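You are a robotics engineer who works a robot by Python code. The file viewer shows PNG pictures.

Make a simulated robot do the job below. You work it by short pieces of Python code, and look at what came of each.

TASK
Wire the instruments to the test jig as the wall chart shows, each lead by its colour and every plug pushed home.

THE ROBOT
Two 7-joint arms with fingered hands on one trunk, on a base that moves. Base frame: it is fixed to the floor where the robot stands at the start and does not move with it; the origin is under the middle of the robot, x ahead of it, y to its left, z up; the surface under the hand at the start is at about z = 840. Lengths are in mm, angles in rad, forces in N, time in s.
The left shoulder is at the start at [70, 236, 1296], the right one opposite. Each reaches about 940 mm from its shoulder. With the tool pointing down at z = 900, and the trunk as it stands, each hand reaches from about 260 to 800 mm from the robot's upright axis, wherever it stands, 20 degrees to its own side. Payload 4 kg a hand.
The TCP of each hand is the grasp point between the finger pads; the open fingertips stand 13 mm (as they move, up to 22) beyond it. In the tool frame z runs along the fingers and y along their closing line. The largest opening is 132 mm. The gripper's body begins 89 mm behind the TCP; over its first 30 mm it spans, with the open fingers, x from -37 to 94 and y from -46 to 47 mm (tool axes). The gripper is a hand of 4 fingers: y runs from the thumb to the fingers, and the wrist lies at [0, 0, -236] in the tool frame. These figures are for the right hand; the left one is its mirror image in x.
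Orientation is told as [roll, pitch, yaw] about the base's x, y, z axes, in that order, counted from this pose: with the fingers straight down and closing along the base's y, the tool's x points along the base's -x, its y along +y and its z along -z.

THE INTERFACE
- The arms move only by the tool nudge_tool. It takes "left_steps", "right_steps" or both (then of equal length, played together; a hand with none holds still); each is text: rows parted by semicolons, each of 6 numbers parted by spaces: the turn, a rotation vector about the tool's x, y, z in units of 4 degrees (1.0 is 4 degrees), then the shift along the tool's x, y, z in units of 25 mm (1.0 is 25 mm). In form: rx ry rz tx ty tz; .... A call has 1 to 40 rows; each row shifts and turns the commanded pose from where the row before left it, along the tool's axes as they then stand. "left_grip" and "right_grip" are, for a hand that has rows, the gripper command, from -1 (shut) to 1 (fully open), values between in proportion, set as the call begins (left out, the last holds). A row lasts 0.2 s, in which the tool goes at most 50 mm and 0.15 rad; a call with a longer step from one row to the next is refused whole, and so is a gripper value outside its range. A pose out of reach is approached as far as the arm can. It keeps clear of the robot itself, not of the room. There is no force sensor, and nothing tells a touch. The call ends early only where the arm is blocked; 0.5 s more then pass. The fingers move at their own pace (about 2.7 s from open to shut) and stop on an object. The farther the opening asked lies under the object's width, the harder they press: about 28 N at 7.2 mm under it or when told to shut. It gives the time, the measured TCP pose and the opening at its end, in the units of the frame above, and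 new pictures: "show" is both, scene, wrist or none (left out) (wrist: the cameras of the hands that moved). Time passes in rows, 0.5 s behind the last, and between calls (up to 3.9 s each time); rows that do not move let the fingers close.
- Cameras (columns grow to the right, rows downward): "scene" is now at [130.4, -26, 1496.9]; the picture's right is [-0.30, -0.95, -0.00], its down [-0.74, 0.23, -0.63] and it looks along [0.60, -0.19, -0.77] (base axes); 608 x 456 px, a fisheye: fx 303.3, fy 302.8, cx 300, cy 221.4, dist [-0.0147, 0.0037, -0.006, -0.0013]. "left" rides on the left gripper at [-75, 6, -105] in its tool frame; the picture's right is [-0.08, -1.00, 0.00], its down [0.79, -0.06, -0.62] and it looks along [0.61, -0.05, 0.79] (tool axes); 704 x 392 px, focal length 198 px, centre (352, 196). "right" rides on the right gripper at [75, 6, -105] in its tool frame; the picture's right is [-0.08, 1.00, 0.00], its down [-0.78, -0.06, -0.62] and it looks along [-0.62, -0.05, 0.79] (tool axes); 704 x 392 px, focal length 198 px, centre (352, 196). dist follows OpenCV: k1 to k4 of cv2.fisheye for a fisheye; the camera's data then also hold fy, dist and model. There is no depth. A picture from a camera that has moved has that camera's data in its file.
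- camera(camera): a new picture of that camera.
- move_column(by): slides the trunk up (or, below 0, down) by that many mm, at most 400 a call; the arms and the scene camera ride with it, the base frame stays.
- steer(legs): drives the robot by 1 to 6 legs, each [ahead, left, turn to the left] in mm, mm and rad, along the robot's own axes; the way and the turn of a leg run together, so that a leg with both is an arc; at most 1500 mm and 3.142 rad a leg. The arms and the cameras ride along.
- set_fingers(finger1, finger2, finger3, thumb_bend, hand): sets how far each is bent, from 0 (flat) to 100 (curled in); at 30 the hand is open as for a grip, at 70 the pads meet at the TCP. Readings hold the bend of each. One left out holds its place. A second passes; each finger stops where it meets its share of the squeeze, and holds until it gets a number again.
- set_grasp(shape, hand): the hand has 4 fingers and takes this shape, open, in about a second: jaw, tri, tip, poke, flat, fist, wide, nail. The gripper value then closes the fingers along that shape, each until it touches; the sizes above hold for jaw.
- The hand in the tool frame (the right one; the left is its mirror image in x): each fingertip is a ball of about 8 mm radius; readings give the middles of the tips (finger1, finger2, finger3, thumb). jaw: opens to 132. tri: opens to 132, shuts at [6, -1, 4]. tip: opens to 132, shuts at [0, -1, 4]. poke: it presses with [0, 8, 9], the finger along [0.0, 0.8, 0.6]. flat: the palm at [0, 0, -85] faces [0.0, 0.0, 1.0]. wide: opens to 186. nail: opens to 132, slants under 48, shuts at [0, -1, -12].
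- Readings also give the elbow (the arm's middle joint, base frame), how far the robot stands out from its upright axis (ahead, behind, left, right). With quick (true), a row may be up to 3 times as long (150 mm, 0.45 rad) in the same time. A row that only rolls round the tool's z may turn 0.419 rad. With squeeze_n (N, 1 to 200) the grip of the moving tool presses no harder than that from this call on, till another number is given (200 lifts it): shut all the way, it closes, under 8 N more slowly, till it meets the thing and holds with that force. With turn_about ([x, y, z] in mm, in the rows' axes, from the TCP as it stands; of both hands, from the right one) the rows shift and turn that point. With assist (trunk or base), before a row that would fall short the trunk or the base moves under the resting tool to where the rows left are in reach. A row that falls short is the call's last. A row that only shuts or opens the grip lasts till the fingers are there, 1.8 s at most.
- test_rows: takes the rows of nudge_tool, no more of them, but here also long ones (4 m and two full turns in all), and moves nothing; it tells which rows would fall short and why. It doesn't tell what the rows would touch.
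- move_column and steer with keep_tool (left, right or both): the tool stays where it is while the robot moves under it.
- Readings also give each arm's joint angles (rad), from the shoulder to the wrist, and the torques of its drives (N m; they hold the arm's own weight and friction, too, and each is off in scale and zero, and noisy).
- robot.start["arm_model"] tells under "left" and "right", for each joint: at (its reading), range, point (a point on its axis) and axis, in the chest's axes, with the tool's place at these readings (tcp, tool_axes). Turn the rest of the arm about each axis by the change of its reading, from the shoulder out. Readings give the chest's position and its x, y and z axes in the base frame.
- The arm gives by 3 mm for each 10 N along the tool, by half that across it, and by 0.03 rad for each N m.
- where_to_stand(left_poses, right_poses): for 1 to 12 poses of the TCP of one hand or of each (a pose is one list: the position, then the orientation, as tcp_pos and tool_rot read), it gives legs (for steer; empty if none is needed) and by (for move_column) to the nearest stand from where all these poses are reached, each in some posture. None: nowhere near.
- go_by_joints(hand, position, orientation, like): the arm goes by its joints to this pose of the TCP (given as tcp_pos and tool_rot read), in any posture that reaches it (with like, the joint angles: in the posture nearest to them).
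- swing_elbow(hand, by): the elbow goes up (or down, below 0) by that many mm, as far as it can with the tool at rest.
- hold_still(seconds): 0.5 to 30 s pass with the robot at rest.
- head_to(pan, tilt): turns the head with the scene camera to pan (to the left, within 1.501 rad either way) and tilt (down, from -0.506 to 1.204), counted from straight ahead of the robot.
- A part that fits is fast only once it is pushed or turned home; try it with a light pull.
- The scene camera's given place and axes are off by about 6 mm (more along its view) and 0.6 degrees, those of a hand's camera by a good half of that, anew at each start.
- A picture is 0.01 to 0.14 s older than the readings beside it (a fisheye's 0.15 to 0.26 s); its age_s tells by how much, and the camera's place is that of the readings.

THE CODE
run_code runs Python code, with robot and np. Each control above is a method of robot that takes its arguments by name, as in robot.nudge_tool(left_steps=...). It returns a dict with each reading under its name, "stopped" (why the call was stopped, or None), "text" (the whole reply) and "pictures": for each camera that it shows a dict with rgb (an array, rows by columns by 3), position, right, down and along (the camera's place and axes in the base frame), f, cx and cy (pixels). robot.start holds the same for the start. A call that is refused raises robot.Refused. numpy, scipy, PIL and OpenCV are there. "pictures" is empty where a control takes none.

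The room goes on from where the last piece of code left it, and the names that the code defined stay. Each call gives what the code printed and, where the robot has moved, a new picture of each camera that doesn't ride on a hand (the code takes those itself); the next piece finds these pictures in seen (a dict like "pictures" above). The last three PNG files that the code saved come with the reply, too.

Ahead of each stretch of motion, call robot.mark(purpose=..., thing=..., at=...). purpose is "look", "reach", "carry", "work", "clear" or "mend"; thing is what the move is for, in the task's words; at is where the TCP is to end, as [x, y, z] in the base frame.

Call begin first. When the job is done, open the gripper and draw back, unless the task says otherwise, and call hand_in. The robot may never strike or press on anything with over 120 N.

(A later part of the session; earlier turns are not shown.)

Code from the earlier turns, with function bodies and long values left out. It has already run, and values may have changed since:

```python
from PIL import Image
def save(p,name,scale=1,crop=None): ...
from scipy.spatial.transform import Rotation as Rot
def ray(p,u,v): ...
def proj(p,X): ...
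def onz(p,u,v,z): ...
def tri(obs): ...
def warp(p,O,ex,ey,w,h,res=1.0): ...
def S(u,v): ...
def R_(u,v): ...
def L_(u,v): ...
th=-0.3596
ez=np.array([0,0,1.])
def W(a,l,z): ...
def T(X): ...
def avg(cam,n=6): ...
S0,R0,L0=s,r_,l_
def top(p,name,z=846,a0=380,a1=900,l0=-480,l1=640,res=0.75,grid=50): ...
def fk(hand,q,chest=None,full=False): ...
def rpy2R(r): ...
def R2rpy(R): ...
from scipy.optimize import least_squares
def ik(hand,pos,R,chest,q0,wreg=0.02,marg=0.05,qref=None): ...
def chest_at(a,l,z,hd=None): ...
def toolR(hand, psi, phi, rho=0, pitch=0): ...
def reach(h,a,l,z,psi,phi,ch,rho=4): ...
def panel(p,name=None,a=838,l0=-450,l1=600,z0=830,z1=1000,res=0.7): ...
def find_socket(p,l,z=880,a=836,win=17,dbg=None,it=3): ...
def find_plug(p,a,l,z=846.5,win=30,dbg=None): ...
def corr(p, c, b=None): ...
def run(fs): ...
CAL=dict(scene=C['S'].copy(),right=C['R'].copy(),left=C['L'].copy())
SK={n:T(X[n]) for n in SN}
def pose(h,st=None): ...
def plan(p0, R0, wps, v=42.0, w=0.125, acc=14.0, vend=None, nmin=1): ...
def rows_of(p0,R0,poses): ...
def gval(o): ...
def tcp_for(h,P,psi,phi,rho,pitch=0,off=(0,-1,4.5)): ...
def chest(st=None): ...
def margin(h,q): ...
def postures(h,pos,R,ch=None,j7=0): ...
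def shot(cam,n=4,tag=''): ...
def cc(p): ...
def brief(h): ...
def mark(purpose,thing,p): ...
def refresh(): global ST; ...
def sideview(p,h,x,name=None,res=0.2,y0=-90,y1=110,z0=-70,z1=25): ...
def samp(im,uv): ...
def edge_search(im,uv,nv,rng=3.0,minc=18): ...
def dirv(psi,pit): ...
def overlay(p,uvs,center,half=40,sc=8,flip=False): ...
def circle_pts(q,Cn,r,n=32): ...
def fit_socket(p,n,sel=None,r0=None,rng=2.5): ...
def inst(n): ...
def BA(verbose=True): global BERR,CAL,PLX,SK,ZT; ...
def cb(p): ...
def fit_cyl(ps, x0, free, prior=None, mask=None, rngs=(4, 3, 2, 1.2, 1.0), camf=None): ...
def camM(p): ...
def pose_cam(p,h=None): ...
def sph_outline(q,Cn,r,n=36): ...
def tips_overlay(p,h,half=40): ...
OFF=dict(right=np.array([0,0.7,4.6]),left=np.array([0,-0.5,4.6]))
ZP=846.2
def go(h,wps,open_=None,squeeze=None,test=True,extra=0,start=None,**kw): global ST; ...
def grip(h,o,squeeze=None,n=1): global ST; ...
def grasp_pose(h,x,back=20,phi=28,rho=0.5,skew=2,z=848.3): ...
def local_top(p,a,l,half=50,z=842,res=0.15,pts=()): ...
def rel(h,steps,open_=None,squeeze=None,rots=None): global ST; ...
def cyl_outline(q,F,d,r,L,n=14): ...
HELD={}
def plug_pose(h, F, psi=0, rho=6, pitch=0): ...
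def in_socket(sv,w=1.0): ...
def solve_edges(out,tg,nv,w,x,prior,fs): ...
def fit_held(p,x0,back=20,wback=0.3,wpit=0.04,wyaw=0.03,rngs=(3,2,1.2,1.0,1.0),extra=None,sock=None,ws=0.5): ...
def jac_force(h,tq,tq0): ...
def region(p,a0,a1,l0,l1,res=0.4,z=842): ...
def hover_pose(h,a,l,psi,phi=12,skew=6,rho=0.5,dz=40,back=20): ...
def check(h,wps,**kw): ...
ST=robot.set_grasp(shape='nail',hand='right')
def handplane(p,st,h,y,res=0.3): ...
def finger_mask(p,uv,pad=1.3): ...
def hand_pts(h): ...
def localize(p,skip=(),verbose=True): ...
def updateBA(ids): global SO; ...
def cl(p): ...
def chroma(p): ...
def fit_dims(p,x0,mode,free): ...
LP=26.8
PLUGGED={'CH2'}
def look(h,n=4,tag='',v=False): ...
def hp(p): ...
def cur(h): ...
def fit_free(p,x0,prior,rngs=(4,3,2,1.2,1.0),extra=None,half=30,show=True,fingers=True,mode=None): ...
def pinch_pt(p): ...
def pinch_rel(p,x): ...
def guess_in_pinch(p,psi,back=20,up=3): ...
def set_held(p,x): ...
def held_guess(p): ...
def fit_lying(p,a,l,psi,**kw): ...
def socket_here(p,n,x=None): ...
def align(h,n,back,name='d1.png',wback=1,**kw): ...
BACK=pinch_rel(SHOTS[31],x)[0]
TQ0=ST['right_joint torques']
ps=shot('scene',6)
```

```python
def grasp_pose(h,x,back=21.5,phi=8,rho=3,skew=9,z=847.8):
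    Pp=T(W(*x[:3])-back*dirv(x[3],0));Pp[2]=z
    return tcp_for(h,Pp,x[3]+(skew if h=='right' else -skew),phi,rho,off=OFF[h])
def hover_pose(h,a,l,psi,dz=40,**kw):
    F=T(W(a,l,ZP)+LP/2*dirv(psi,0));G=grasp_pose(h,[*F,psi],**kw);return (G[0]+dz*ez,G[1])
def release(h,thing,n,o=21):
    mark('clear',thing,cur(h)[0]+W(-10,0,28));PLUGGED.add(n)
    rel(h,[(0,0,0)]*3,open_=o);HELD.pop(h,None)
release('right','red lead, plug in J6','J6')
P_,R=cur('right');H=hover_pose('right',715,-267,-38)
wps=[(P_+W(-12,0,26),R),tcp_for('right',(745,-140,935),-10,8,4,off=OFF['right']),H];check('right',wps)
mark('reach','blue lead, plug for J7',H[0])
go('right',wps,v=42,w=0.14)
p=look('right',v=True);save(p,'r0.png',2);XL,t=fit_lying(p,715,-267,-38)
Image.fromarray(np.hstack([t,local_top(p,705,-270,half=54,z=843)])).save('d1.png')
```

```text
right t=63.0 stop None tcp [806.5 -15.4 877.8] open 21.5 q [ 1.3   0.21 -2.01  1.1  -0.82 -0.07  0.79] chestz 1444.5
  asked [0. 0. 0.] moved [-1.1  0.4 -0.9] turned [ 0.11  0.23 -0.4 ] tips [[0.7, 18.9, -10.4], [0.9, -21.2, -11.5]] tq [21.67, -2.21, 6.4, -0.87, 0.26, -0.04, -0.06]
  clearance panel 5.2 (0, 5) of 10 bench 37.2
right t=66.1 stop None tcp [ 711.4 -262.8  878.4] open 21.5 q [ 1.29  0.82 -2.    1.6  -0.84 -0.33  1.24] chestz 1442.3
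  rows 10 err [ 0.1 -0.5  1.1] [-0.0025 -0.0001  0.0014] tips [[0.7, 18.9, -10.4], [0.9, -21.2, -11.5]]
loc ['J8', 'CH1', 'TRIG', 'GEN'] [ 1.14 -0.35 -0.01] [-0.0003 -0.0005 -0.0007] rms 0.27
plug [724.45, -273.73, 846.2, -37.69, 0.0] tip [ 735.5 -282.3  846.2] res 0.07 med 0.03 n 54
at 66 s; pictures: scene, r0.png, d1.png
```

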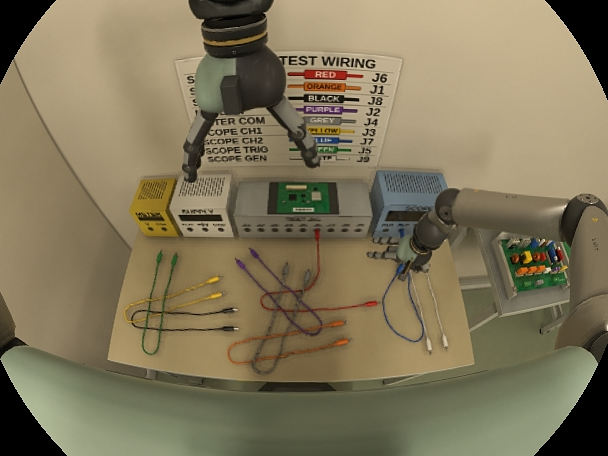

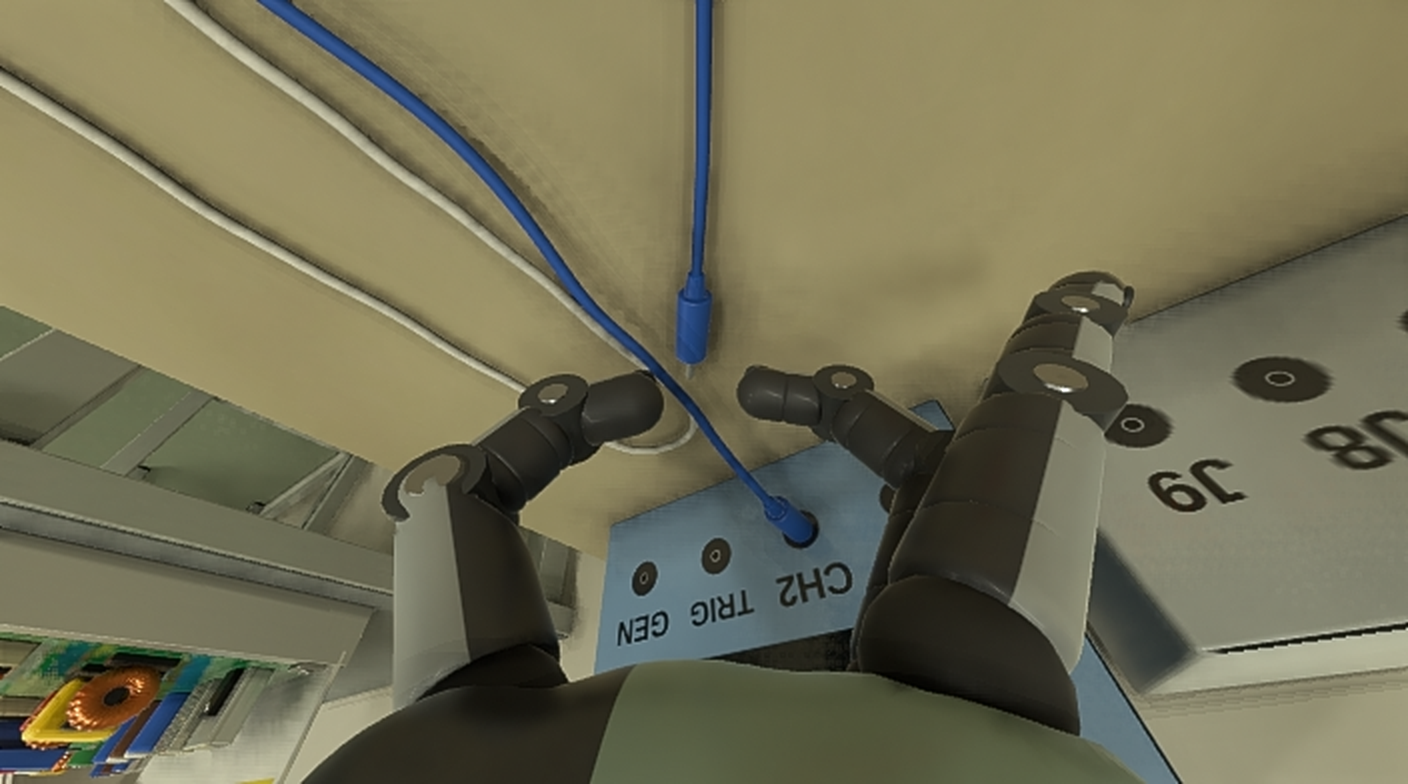

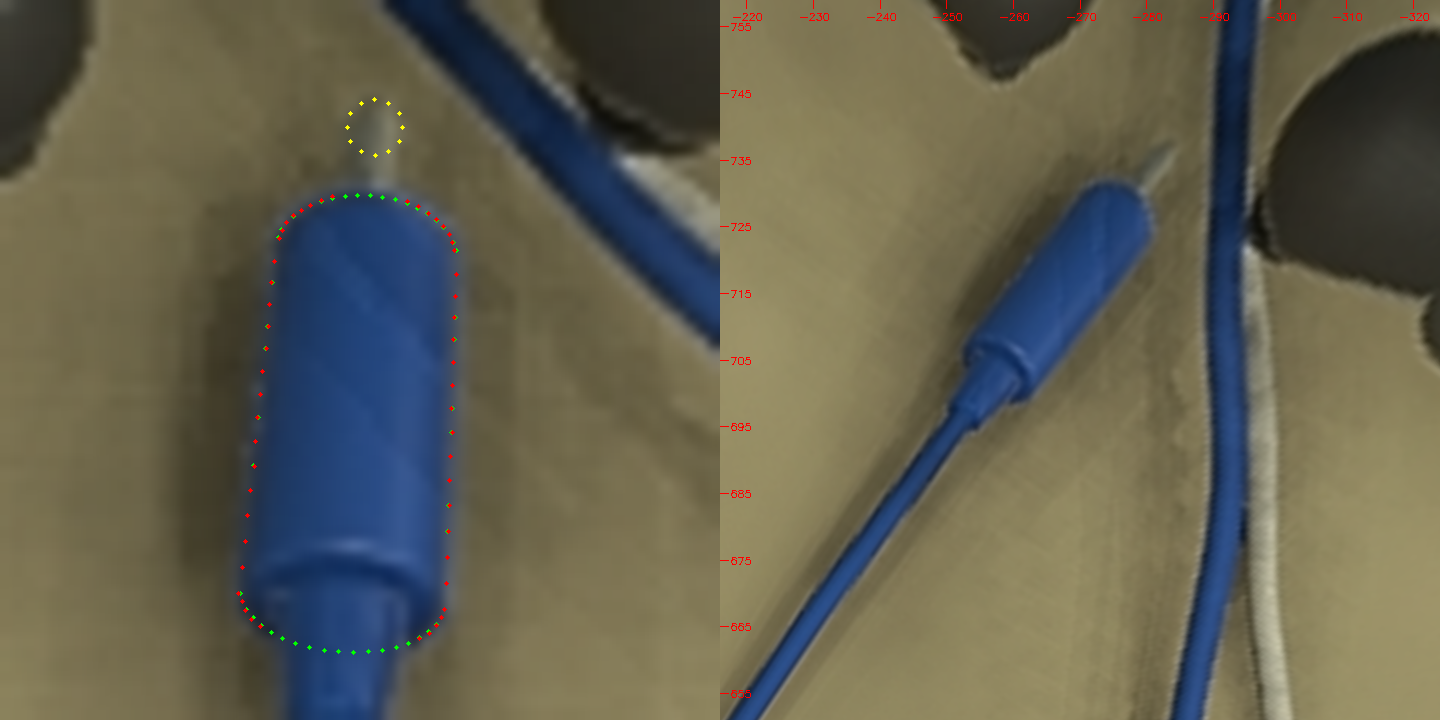

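```python
def seated(p,n,mode=1,half=30):
    s=SK[n]
    x,t=fit_free(p,[s[0]-0.5,s[1],s[2],0,0],lambda y:np.r_[in_socket(s,1.5)(y),y[3]*0.03,y[4]*0.03],mode=mode,show=False,half=half,rngs=(3,2,1.2,1))
    print(n,'gap %.1f'%(s[0]-x[0]),'yaw %.1f pitch %.1f'%(x[3],x[4]),np.round(x[1:3]-s[1:],1));return t
t0_=seated(p,'CH2')
G=grasp_pose('right',XL);d=dirv(XL[3],0)
wps=[(G[0]-42*d+14*ez,G[1]),(G[0]-40*d+2.8*ez,G[1]),(G[0]-6*d+2.2*ez,G[1]),G];check('right',wps)
TQ0=ST['right_joint torques']
go('right',wps,v=14,acc=7)
print(jac_force('right',ST['right_joint torques'],TQ0)[0])
p=look('right',v=True);x,t=fit_lying(p,*T(W(*XL[:3])-LP/2*d)[:2],XL[3]);print(pinch_rel(p,x));save(p,'r0.png',2)
Image.fromarray(np.hstack([t0_,t])).save('d1.png')
```

```text
CH2 gap -0.4 yaw 0.4 pitch -0.5 [-0.1  0.1]
  clearance panel 38.7 (4, 2) of 5 bench -2.8
right t=68.4 stop None tcp [ 708.6 -258.9  838.9] open 21.8 q [ 1.22  0.77 -2.02  1.5  -0.75 -0.32  1.19] chestz 1442.6
  rows 10 err [-1.   0.5  0.6] [-0.0022  0.0019  0.0063] tips [[0.7, 18.9, -10.4], [-0.2, -20.2, -12.6]]
[ 0.2 -2.2 -1.4]
loc ['J9', 'TRIG', 'GEN'] [ 1.14 -0.83  0.11] [ 0.0005 -0.0004 -0.0007] rms 0.28
plug [724.78, -274.11, 846.2, -41.17, 0.0] tip [ 735.3 -283.3  846.2] res 0.08 med 0.03 n 54
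[21.76300734 -0.38854787  1.79429637]
at 68 s; pictures: scene, r0.png, d1.png
```

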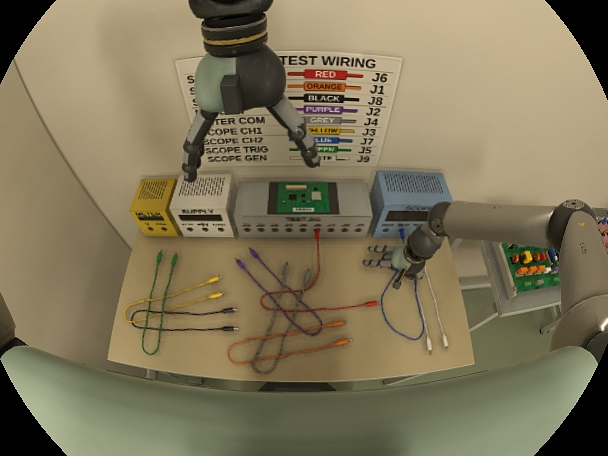

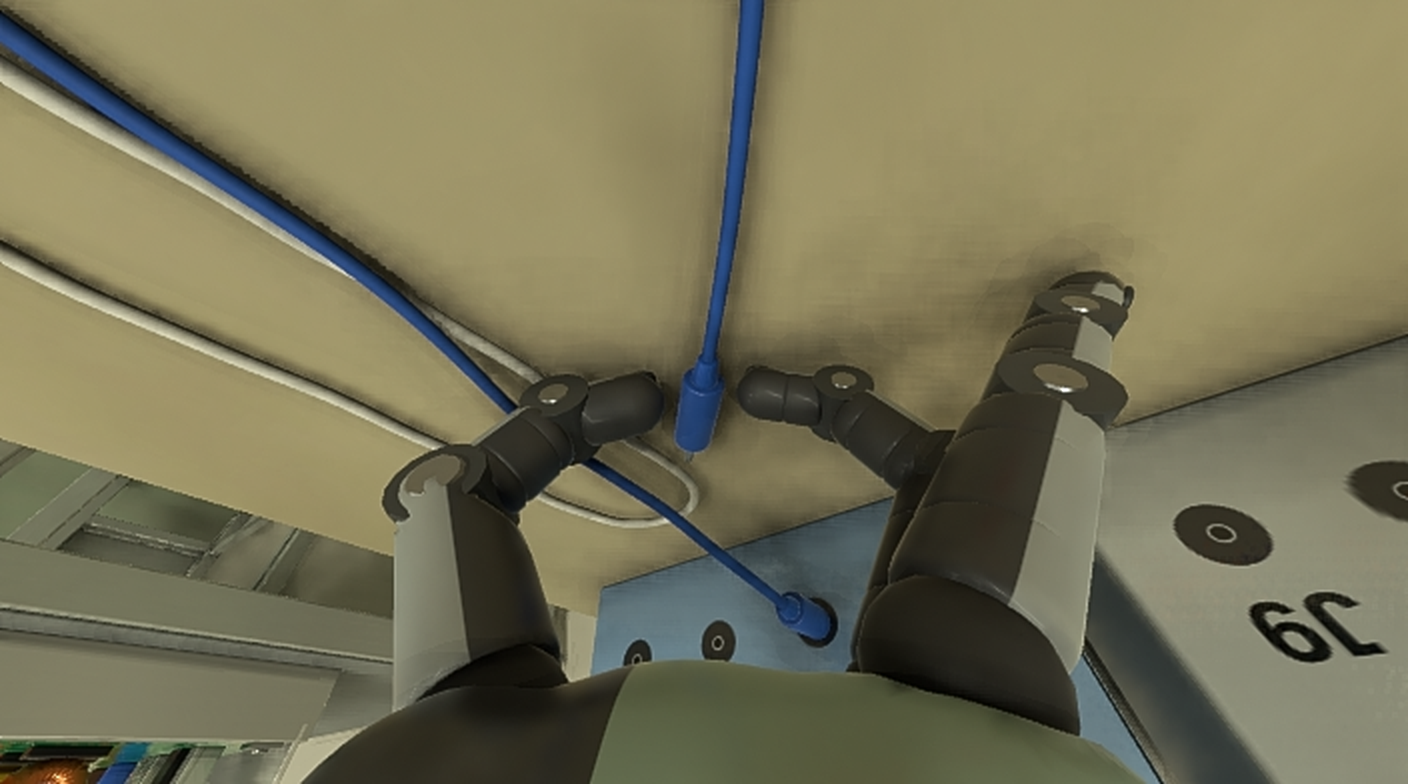

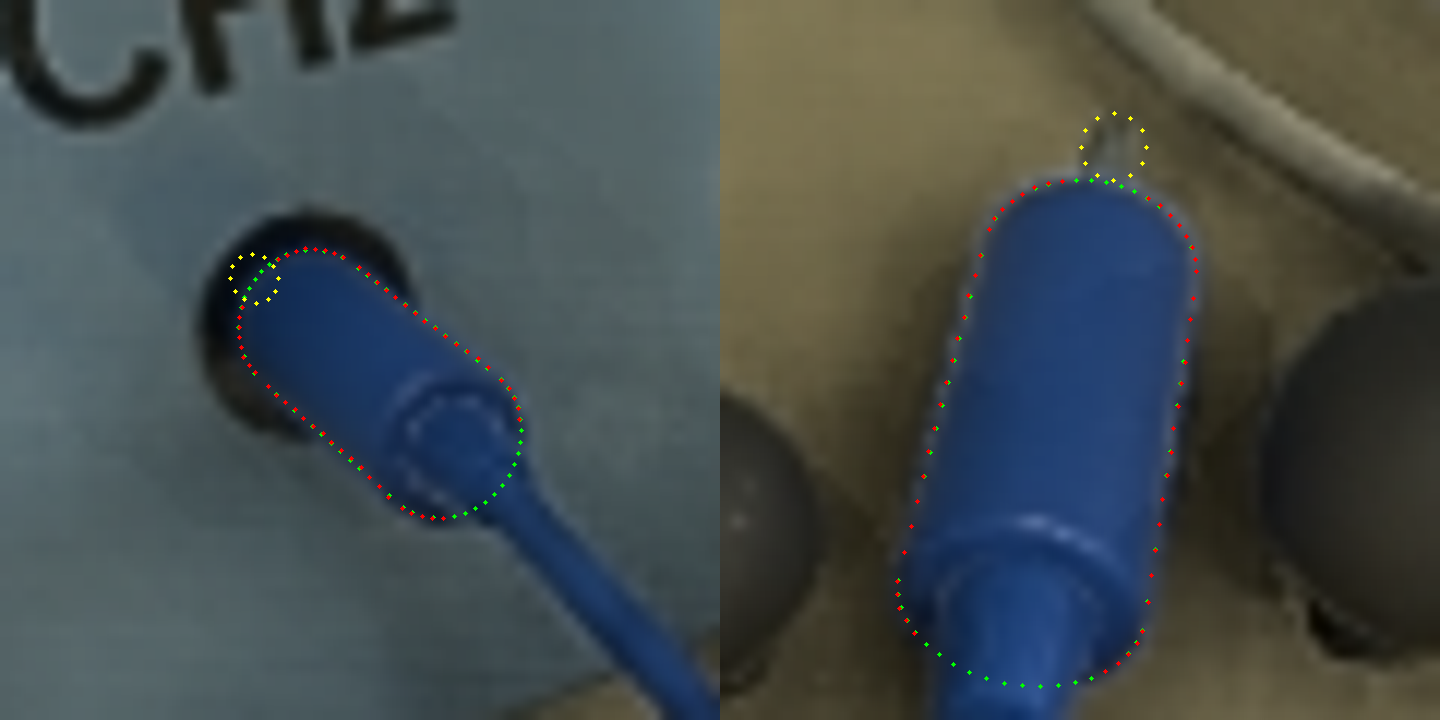

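```python
def close_on(h,x):
    rel(h,[(0,0,0)]*4,open_=0,squeeze=5)
    p=look(h);x,t=fit_free(p,x,lambda y:np.array([(y[2]-ZP)*10,(y[4]-1)*0.15]));pr=pinch_rel(p,x);print('  pinch',np.round(pr,1),ST[h+'_fingertips'][1::2],ST[h+'_bend'])
    set_held(p,x);return p,x,t,pr[0]
p,x,t,BACK=close_on('right',x);Image.fromarray(t).save('d2.png')
n='J7';s=SK[n];P_,R=cur('right')
Gp=plug_pose('right',(s[0]-21,s[1]-0.5,s[2]-1),psi=2,rho=20,pitch=-1.5)
wps=[(P_+W(0,2,22),R),plug_pose('right',(745,-170,900),psi=-15,rho=12),plug_pose('right',(775,-66,889),psi=2,rho=20),Gp];check('right',wps)
mark('carry','blue lead, plug for J7',Gp[0])
go('right',wps,v=36,w=0.13,acc=9)
p,x,sv,e=align('right',n,BACK);save(p,'r0.png',2)
```

```text
right t=70.2 stop None tcp [ 709.3 -258.1  838.5] open 8.8 q [ 1.22  0.78 -2.02  1.51 -0.74 -0.32  1.18] chestz 1442.6
  asked [0. 0. 0.] moved [-2.3  2.5  0.8] turned [ 0.83 -0.43 -0.08] tips [[0.2, 10.5, -11.3], [-0.2, -15.5, -12.6]] tq [15.51, 3.15, 4.53, -0.23, -0.64, -0.35, -0.18]
plug [724.82, -274.36, 846.2, -38.45, 1.13] tip [ 735.8 -283.1  846.5] res 0.06 med 0.02 n 34
  pinch [21.8  0.1  2.7] [[0.2, 10.5, -11.3], [-0.2, -15.5, -12.6]] [9.0, 73.0, 15.0, 56.0]
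  clearance panel 6.6 (9, 17) of 10 bench 7.7
right t=73.8 stop None tcp [780.3 -55.6 874.8] open 8.7 q [ 1.28  0.44 -2.    1.24 -0.65  0.11  0.65] chestz 1442.9
  rows 12 err [-1.2 -0.9 -2.5] [-0.0129  0.0054  0.0009] tips [[0.2, 10.5, -11.3], [-0.2, -15.5, -12.6]]
loc ['P12', 'P5', 'GND', 'J1', 'J2', 'J7', 'J8'] [ 0.27 -0.71 -0.58] [ 0.0017  0.0003 -0.0016] rms 0.34
plug [802.82, -60.47, 879.98, 3.12, -1.38] tip [816.8 -59.7 879.6] res 0.08 med 0.03 n 34
  pinch back, side, up [21.8  0.2  2.9]
socket J7 offset from map [0.01 0.01] n 32
tip - socket [-7.9  -0.78 -4.44] [15.0, 74.0, 14.0, 56.0]
at 74 s; pictures: scene, d2.png, d1.png, r0.png
```

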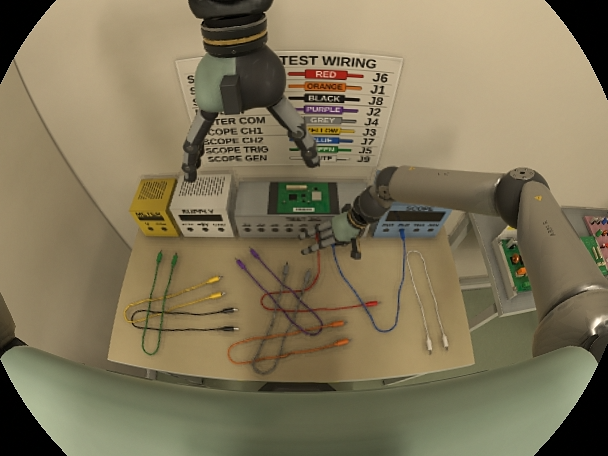

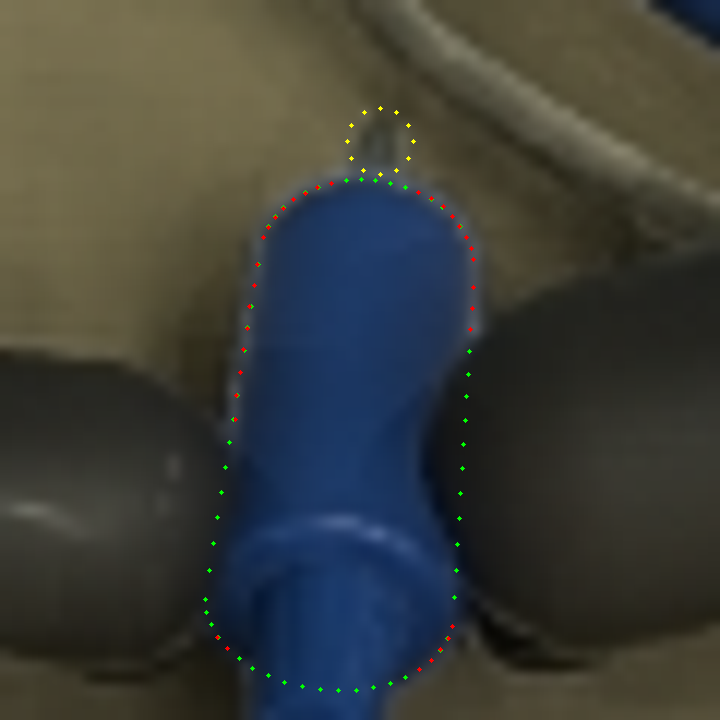

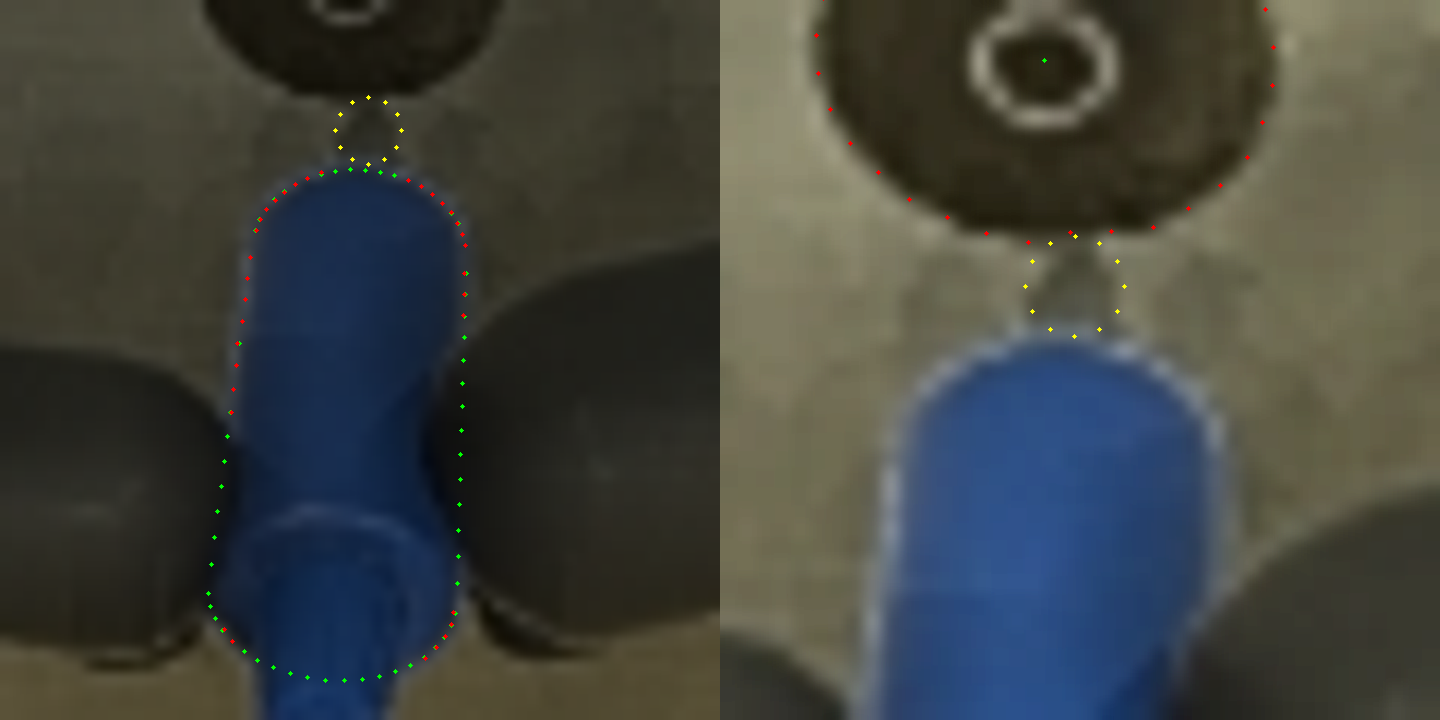

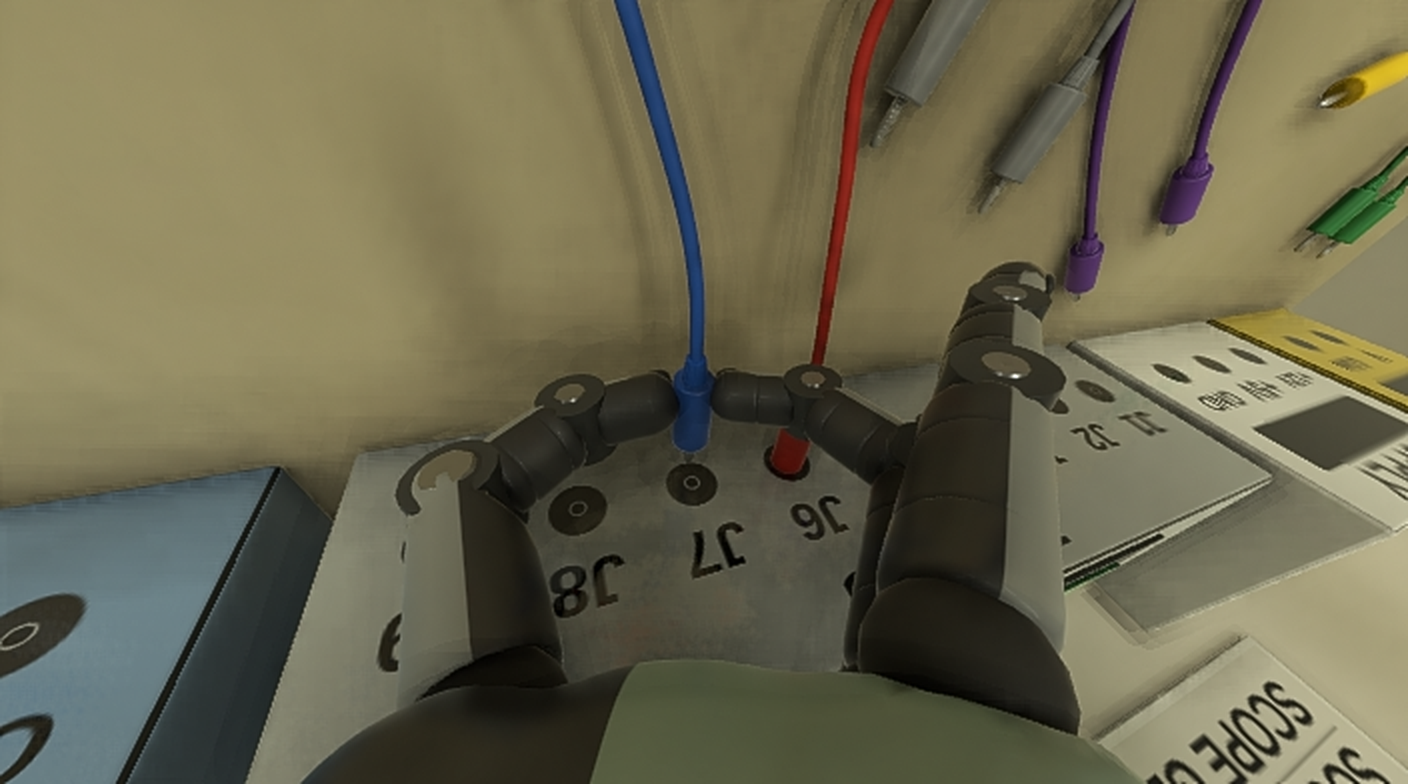

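```python
def enter(h,n,e,thing,back,depth=4.5,zb=0.4,**kw):
    global TQ0
    TQ0=ST[h+'_joint torques'];da=-e[0]+depth;dl=-e[1];dz=-e[2]+zb
    mark('work',thing,cur(h)[0]+W(-e[0]+14,dl,dz))
    first=max(0,min(3,-e[0]-4));rest=da-first;k=int(np.ceil(rest/3.2))
    rel(h,[(first,dl,dz)]+[(rest/k,0,0)]*k)
    print('  force',jac_force(h,ST[h+'_joint torques'],TQ0)[0])
    return align(h,n,back,**kw)
p,x,sv,e=enter('right',n,e,'blue lead, plug into J7',BACK)
```

```text
right t=74.9 stop None tcp [790.4 -54.4 878.4] open 8.7 q [ 1.28  0.42 -2.    1.19 -0.66  0.14  0.65] chestz 1442.0
  asked [12.4  0.8  4.8] moved [11.7  2.5  3.6] turned [-0.08 -0.    0.02] tips [[0.2, 10.5, -11.3], [-0.2, -15.5, -12.6]] tq [21.89, -1.27, 7.48, -1.55, 1.11, -0.07, -0.12]
  force [2.1 0.6 0.6]
loc ['P12', 'P5', 'GND', 'J1', 'J7', 'J8'] [-0.61 -1.36  0.71] [ 0.0013 -0.0002  0.0005] rms 0.68
plug [814.08, -59.58, 884.71, 1.05, 1.71] tip [828.1 -59.3 885.1] res 0.07 med 0.03 n 36
  pinch back, side, up [21.8  0.2  3.8]
socket J7 offset from map [-0.01  0.07] n 21
tip - socket [ 3.38 -0.38  0.99] [15.0, 74.0, 14.0, 56.0]
at 75 s; pictures: scene, d1.png
```

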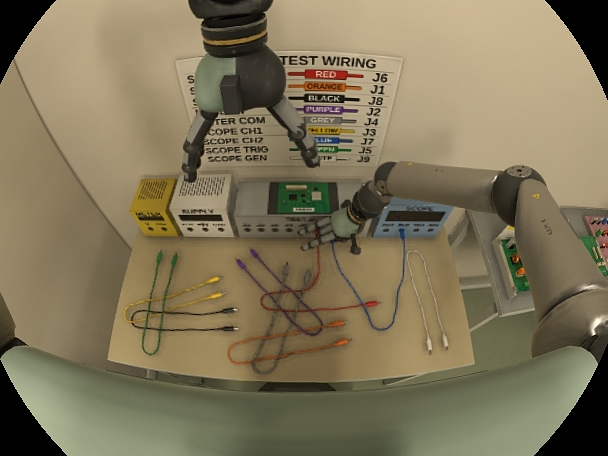

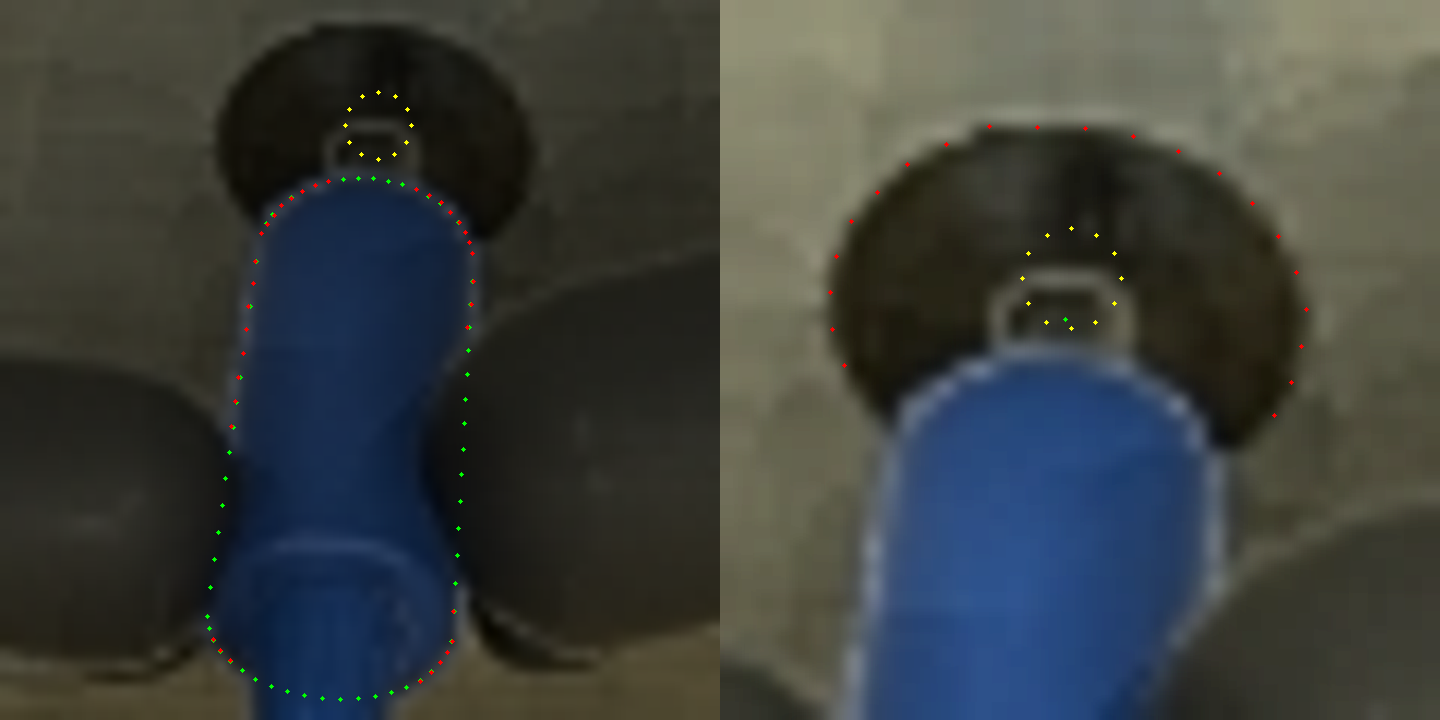

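```python
def push(h,n,x,back,extra=12.5,dzc=2.0,dl=None,yaw=0,squeeze=16):
    gap=SK[n][0]-x[0];tot=gap+extra
    dz=dzc+22*np.sin(np.radians(x[4]))*0.8;dl=22*np.sin(np.radians(x[3]))*0.6 if dl is None else dl
    k=int(np.ceil((tot-1)/3.6))
    rel(h,[(1,dl/2,dz*0.25)]+[((tot-1)/k,dl/2/k,dz*0.75/k)]*k,squeeze=squeeze,rots=[(0,0,0)]+[(0,0,yaw/k)]*k)
    f=jac_force(h,ST[h+'_joint torques'],TQ0);print('  force',f[0],'torque',f[3])
    return pushed(h,n,back)
def pushed(h,n,back,name='d1.png'):
    p=look(h,v=True);g=held_guess(p);sv,c,tg=socket_here(p,n,g)
    x,t=fit_held(p,[min(g[0],sv[0]),sv[1],sv[2],0,2],back=back-1.5,wback=0.05,sock=sv,ws=1.5)
    print('GAP %.1f'%(sv[0]-x[0]),ST[h+'_bend']);set_held(p,x)
    t2=overlay(p,[],proj(cl(p),W(*sv)),20,18,True);t2=np.clip(t2.astype(float)*1.8,0,255).astype(np.uint8)
    Image.fromarray(np.hstack([t,t2])).save(name);return p,x
p,x=push('right',n,x,BACK)
```

```text
right t=76.7 stop None tcp [805.7 -53.8 878.9] open 5.6 q [ 1.28  0.37 -2.    1.09 -0.67  0.19  0.63] chestz 1442.3
  asked [23.1  0.2  2.5] moved [11.6 -0.4 -0.7] turned [-0.22  0.24 -0.17] tips [[0.2, 10.5, -11.3], [-0.2, -13.8, -13.6]] tq [31.78, 1.06, 11.5, -7.41, 5.09, -2.86, -0.16]
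  force [18.5  0.5  1.8] torque [-0.07 -0.63  0.08]
loc ['P5', 'J1', 'J5', 'J7'] [1.11 0.08 0.94] [ 0.0001 -0.001  -0.0003] rms 0.37
socket J7 offset from map [ 0.14 -0.3 ] n 8
plug [825.2, -58.96, 883.79, 0.18, 4.6] tip [839.2 -58.9 884.9] res 0.15 med 0.13 n 36
  pinch back, side, up [19.9  0.6  6.8]
GAP -0.5 [14.0, 74.0, 18.0, 90.0]
at 77 s; pictures: scene, d1.png
```

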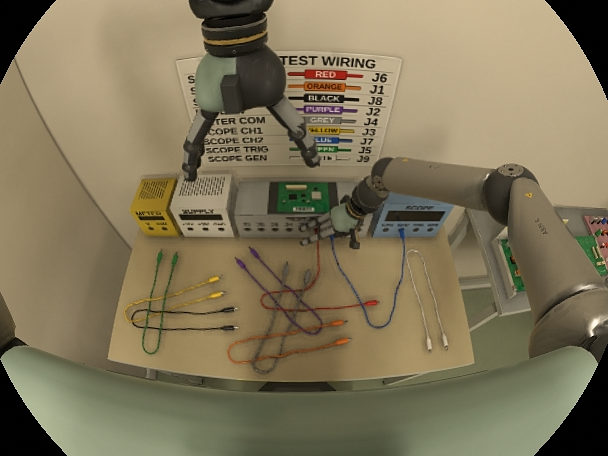

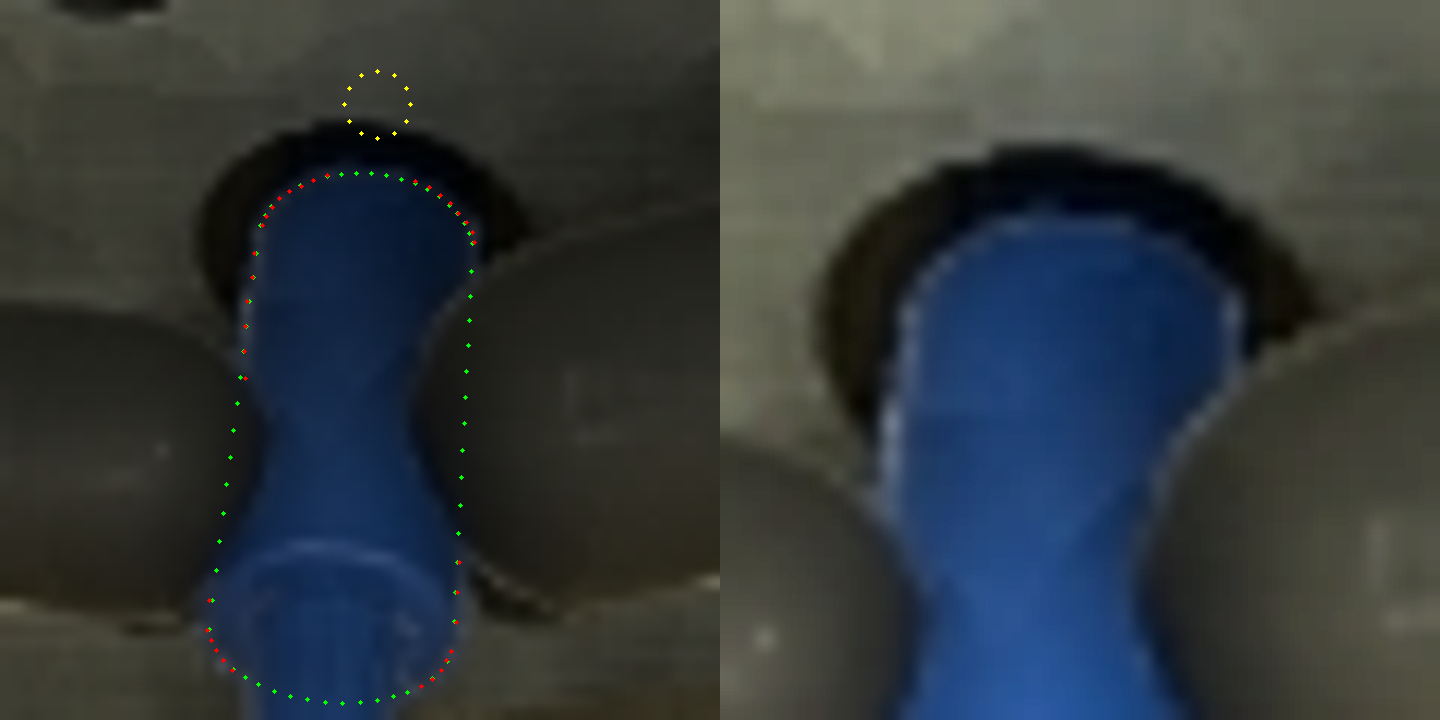

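```python
def unload(h,d=14.5,dz=-1.5):
    rel(h,[(-d/2,0,dz/2)]*2);print('  force',jac_force(h,ST[h+'_joint torques'],TQ0)[0])
unload('right');p,x=pushed('right','J7',21)
OFF['left']=np.array([0,0.,-11.7])
def reach2(h,P_,psi,rho,ch,phi=8,skew=9):
    pos,R=tcp_for(h,P_,psi+(skew if h=='right' else -skew),phi,rho,off=OFF[h])
    best=None
    for sd in[np.array([0.5,0.8,-0.8,1.3,-0.6,-0.6,0.0]),np.array([1.2,0.4,-1.9,1.2,-.8,-0.2,1.0 if h=='right' else 0.5])]:
        r=ik(h,pos,R,ch,sd,qref=np.array([.8,.6,-1,1.3,-.5,-.3,0]),marg=0.08)
        if best is None or r[1]<best[1]: best=r
        if best[1]<0.3 and best[0][3]>0.45: break
    return best
JL=[('gr1',(738,473,849),0,3),('gr2',(730,418,849),0,3),('ye1',(675,290,849),-72,3),('bk1',(587,237,849),-80,3),('or2',(503,-66,849),-78,3),('rd2',(608,-155,849),-85,3),('V',(808,509,888),0,18),('COM',(808,459,888),0,4),('P12',(808,369,888),0,18),('J1',(808,188,888),0,20),('J5',(808,23,888),0,20),('CH1',(808,-227,888),0,18),('TRIG',(808,-328,888),0,-5)]
JR=[('bk1',(587,237,849),-80,3),('bk2',(535,232,849),-86,3),('wh1',(483,-317,849),-176,3),('wh2',(487,-370,849),-177,3),('J8',(808,-100,888),0,20),('J9',(808,-141,888),0,20),('GEN',(808,-378,888),0,18)]
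def survey(st,hd=0):
    ch=chest_at(*st,th+np.radians(hd));print(st,hd)
    for h,J in(('left',JL),('right',JR)):
        out=[]
        for n,P_,psi,rho in J:
            b=reach2(h,P_,psi,rho,ch);out.append(n+(':ok(%.1f)'%b[0][3] if b[1]<0.3 else ':FAIL%.0f'%b[1]))
        print(' ',h,' '.join(out))
survey((207,38,1444));survey((207,-170,1444));survey((240,-170,1380))
```

```text
right t=77.3 stop None tcp [804.9 -55.5 877.6] open 5.5 q [ 1.28  0.4  -1.99  1.14 -0.67  0.16  0.63] chestz 1442.5
  asked [-14.5  -0.   -1.5] moved [0.3 1.4 0.1] turned [ 0.03 -0.46 -0.12] tips [[-0.5, 9.7, -10.6], [-0.9, -14.6, -12.2]] tq [22.12, -2.16, 7.26, -0.27, 0.83, 0.6, -0.17]
  force [-0.8  0.8  3.7]
loc ['P12', 'P5', 'GND', 'J1', 'J2', 'J4', 'J5', 'J9'] [-0.54 -0.99 -0.16] [ 0.0015  0.0004 -0.0007] rms 0.86
socket J7 offset from map [0.12 0.03] n 13
plug [825.07, -58.91, 884.13, 0.16, 4.36] tip [839.  -58.9 885.2] res 0.10 med 0.05 n 35
  pinch back, side, up [20.   0.1  5.2]
GAP -0.4 [14.0, 74.0, 18.0, 89.0]
(207, 38, 1444) 0
  left gr1:ok(1.1) gr2:ok(1.2) ye1:ok(1.4) bk1:ok(1.7) or2:ok(1.4) rd2:ok(0.7) V:ok(0.4) COM:ok(0.8) P12:ok(0.8) J1:ok(1.0) J5:ok(0.8) CH1:FAIL7 TRIG:FAIL17
  right bk1:FAIL1 bk2:ok(1.1) wh1:ok(1.9) wh2:ok(1.9) J8:ok(1.0) J9:ok(1.0) GEN:ok(0.5)
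(207, -170, 1444) 0
  left gr1:ok(0.2) gr2:ok(0.4) ye1:ok(1.1) bk1:ok(1.5) or2:ok(1.9) rd2:ok(1.4) V:FAIL8 COM:FAIL2 P12:FAIL1 J1:ok(0.7) J5:ok(1.0) CH1:ok(0.7) TRIG:FAIL4
  right bk1:FAIL16 bk2:FAIL15 wh1:ok(1.9) wh2:ok(1.9) J8:ok(0.7) J9:ok(0.8) GEN:ok(1.0)
(240, -170, 1380) 0
  left gr1:ok(0.5) gr2:ok(1.0) ye1:ok(1.4) bk1:ok(1.8) or2:ok(2.1) rd2:ok(1.7) V:FAIL4 COM:ok(0.4) P12:ok(0.5) J1:ok(1.1) J5:ok(1.3) CH1:ok(1.1) TRIG:FAIL2
  right bk1:FAIL15 bk2:FAIL14 wh1:ok(2.2) wh2:ok(2.2) J8:ok(1.1) J9:ok(1.2) GEN:ok(1.3)
at 77 s; pictures: scene, d1.png
```

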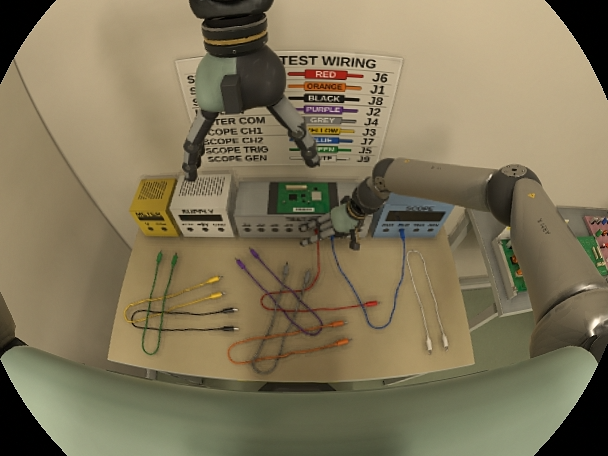

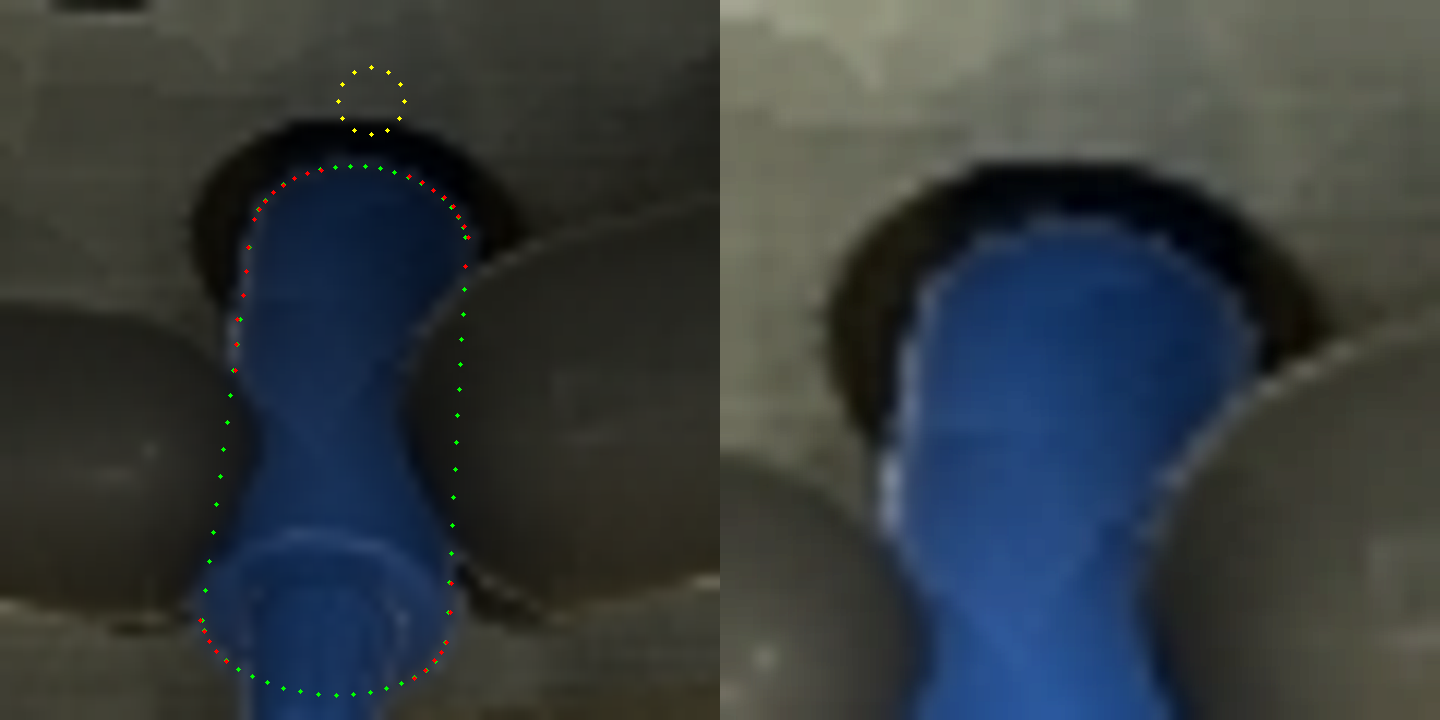

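```python
release('right','blue lead, plug in J7','J7',o=20)
P_,R=cur('right');H=hover_pose('right',535.3,225,-86)
wps=[(P_+W(-12,0,26),R),tcp_for('right',(680,70,945),-30,8,8,off=OFF['right']),H];check('right',wps)
p0,R0_=cur('right');print(robot.test_rows(right_steps=';'.join(rows_of(p0,R0_,plan(p0,R0_,wps,v=44,w=0.14))))['text'])
```

```text
right t=79.4 stop None tcp [801.9 -53.8 879.6] open 19.6 q [ 1.28  0.4  -1.99  1.14 -0.67  0.16  0.63] chestz 1443.4
  asked [0. 0. 0.] moved [-2.1  0.3 -0.6] turned [0.07 0.27 0.33] tips [[0.1, 17.4, -10.5], [-0.1, -19.4, -11.8]] tq [21.41, -0.6, 6.64, -0.88, 0.49, 0.22, -0.06]
  clearance panel 4.1 (0, 14) of 16 bench 36.9
right hand would fall short: row 13, 14, 15 (row 13: the arm would meet the robot's body; short by 20.0 mm and 0.07 rad; no clear posture reaches the last pose from here; it does with the base 71.0 mm ahead and 71.0 to the left; it does with the tool turned by [0.262, -0.035, 0.017] rad about the base axes; with assist the robot looks for a place from which the rows are in reach)
right fingertips at the last pose, as now bent (base frame): [[685.0, 41.0, 891.0], [600.0, 30.0, 890.0], [680.0, -4.0, 899.0], [562.0, 35.0, 889.0]]
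at 79 s; pictures: scene
```

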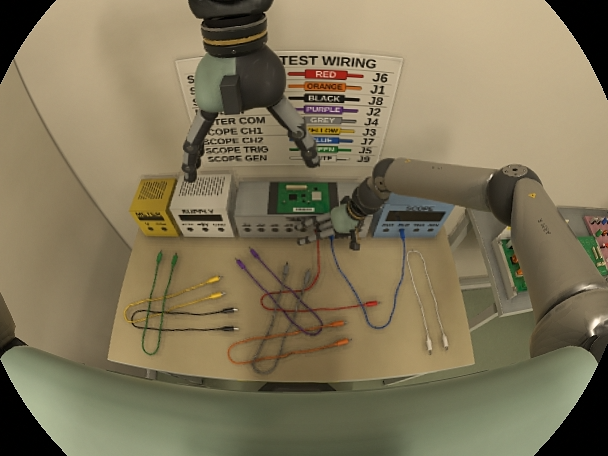

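```python
PARK_R=tcp_for('right',(540,-320,1070),80,8,3,off=OFF['right'])
wps=[(P_+W(-12,0,26),R),tcp_for('right',(720,-130,975),25,8,12,off=OFF['right']),PARK_R];check('right',wps)
mark('clear','blue lead',PARK_R[0])
go('right',wps,v=46,w=0.14)
pr=look('right',v=True);save(pr,'r0.png',2)
H1=tcp_for('left',(680,400,1010),-9,8,3,off=OFF['left'])
def postures(h,pos,R,ch=None,j7=0,rng=np.arange(-2.2,0.41,0.3)):
    ch=ch or chest();out=[]
    for j3 in rng:
        def f(q):
            p,Rt=fk(h,q,ch);return np.r_[(p-pos)/10,Rot.from_matrix(Rt@R.T).as_rotvec()*30,(q[2]-j3)*3]
        r=least_squares(f,np.array([.4-j3*.4,.6,j3,1.3,-.6,-.5,j7]),max_nfev=40)
        if r.cost<0.01:
            e=T(fk(h,r.x,ch,True)[2][3][0]);out.append(r.x);print(np.round(r.x,2),'marg %.2f'%margin(h,r.x).min(),'elbow',np.round(e))
    return out
o=postures('left',*H1)
ps=shot('scene',6)
print('left wall foot',[np.round(T(onz(corr(S0,CAL['scene']),u/2.5,v/2.5,z))) for u,v,z in[(340,1000,0),(365,820,0)]])
```

```text
clearance panel 4.2 (0, 14) of 14 bench 36.8
right t=82.9 stop None tcp [ 537.1 -315.2 1060.3] open 19.6 q [ 1.8   1.47 -2.1   2.27 -1.24 -0.05 -0.63] chestz 1446.0
  rows 13 err [-0.9  3.7  0.5] [-0.0003  0.0002 -0.0009] tips [[0.1, 17.4, -10.5], [-0.1, -19.4, -11.8]]
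loc ['J9', 'CH1', 'TRIG', 'GEN'] [-1.8  -1.75  1.35] [-0.0036 -0.0007  0.0002] rms 0.48
[ 1.69  1.1  -2.2   1.86 -0.91 -0.12  0.55] marg 0.37 elbow [ 450.  575. 1450.]
[ 1.47  1.15 -1.9   1.85 -1.03 -0.17  0.49] marg 0.44 elbow [ 437.  581. 1420.]
[ 1.24  1.17 -1.6   1.83 -1.13 -0.22  0.45] marg 0.34 elbow [ 426.  583. 1393.]
[ 1.02  1.16 -1.3   1.82 -1.23 -0.28  0.41] marg 0.24 elbow [ 416.  582. 1366.]
[ 0.8   1.12 -1.    1.8  -1.34 -0.34  0.37] marg 0.13 elbow [ 407.  577. 1336.]
[ 0.6   1.04 -0.7   1.78 -1.47 -0.43  0.32] marg -0.00 elbow [ 399.  565. 1300.]
[ 0.44  0.9  -0.4   1.74 -1.65 -0.56  0.28] marg -0.18 elbow [ 393.  540. 1254.]
[ 0.37  0.68 -0.1   1.69 -1.92 -0.75  0.26] marg -0.45 elbow [ 397.  491. 1203.]
[ 0.41  0.39  0.2   1.58 -2.36 -1.02  0.39] marg -0.89 elbow [ 427.  414. 1167.]
left wall foot [array([128., 834.,   0.]), array([538., 865.,   0.])]
at 83 s; pictures: scene, r0.png
```

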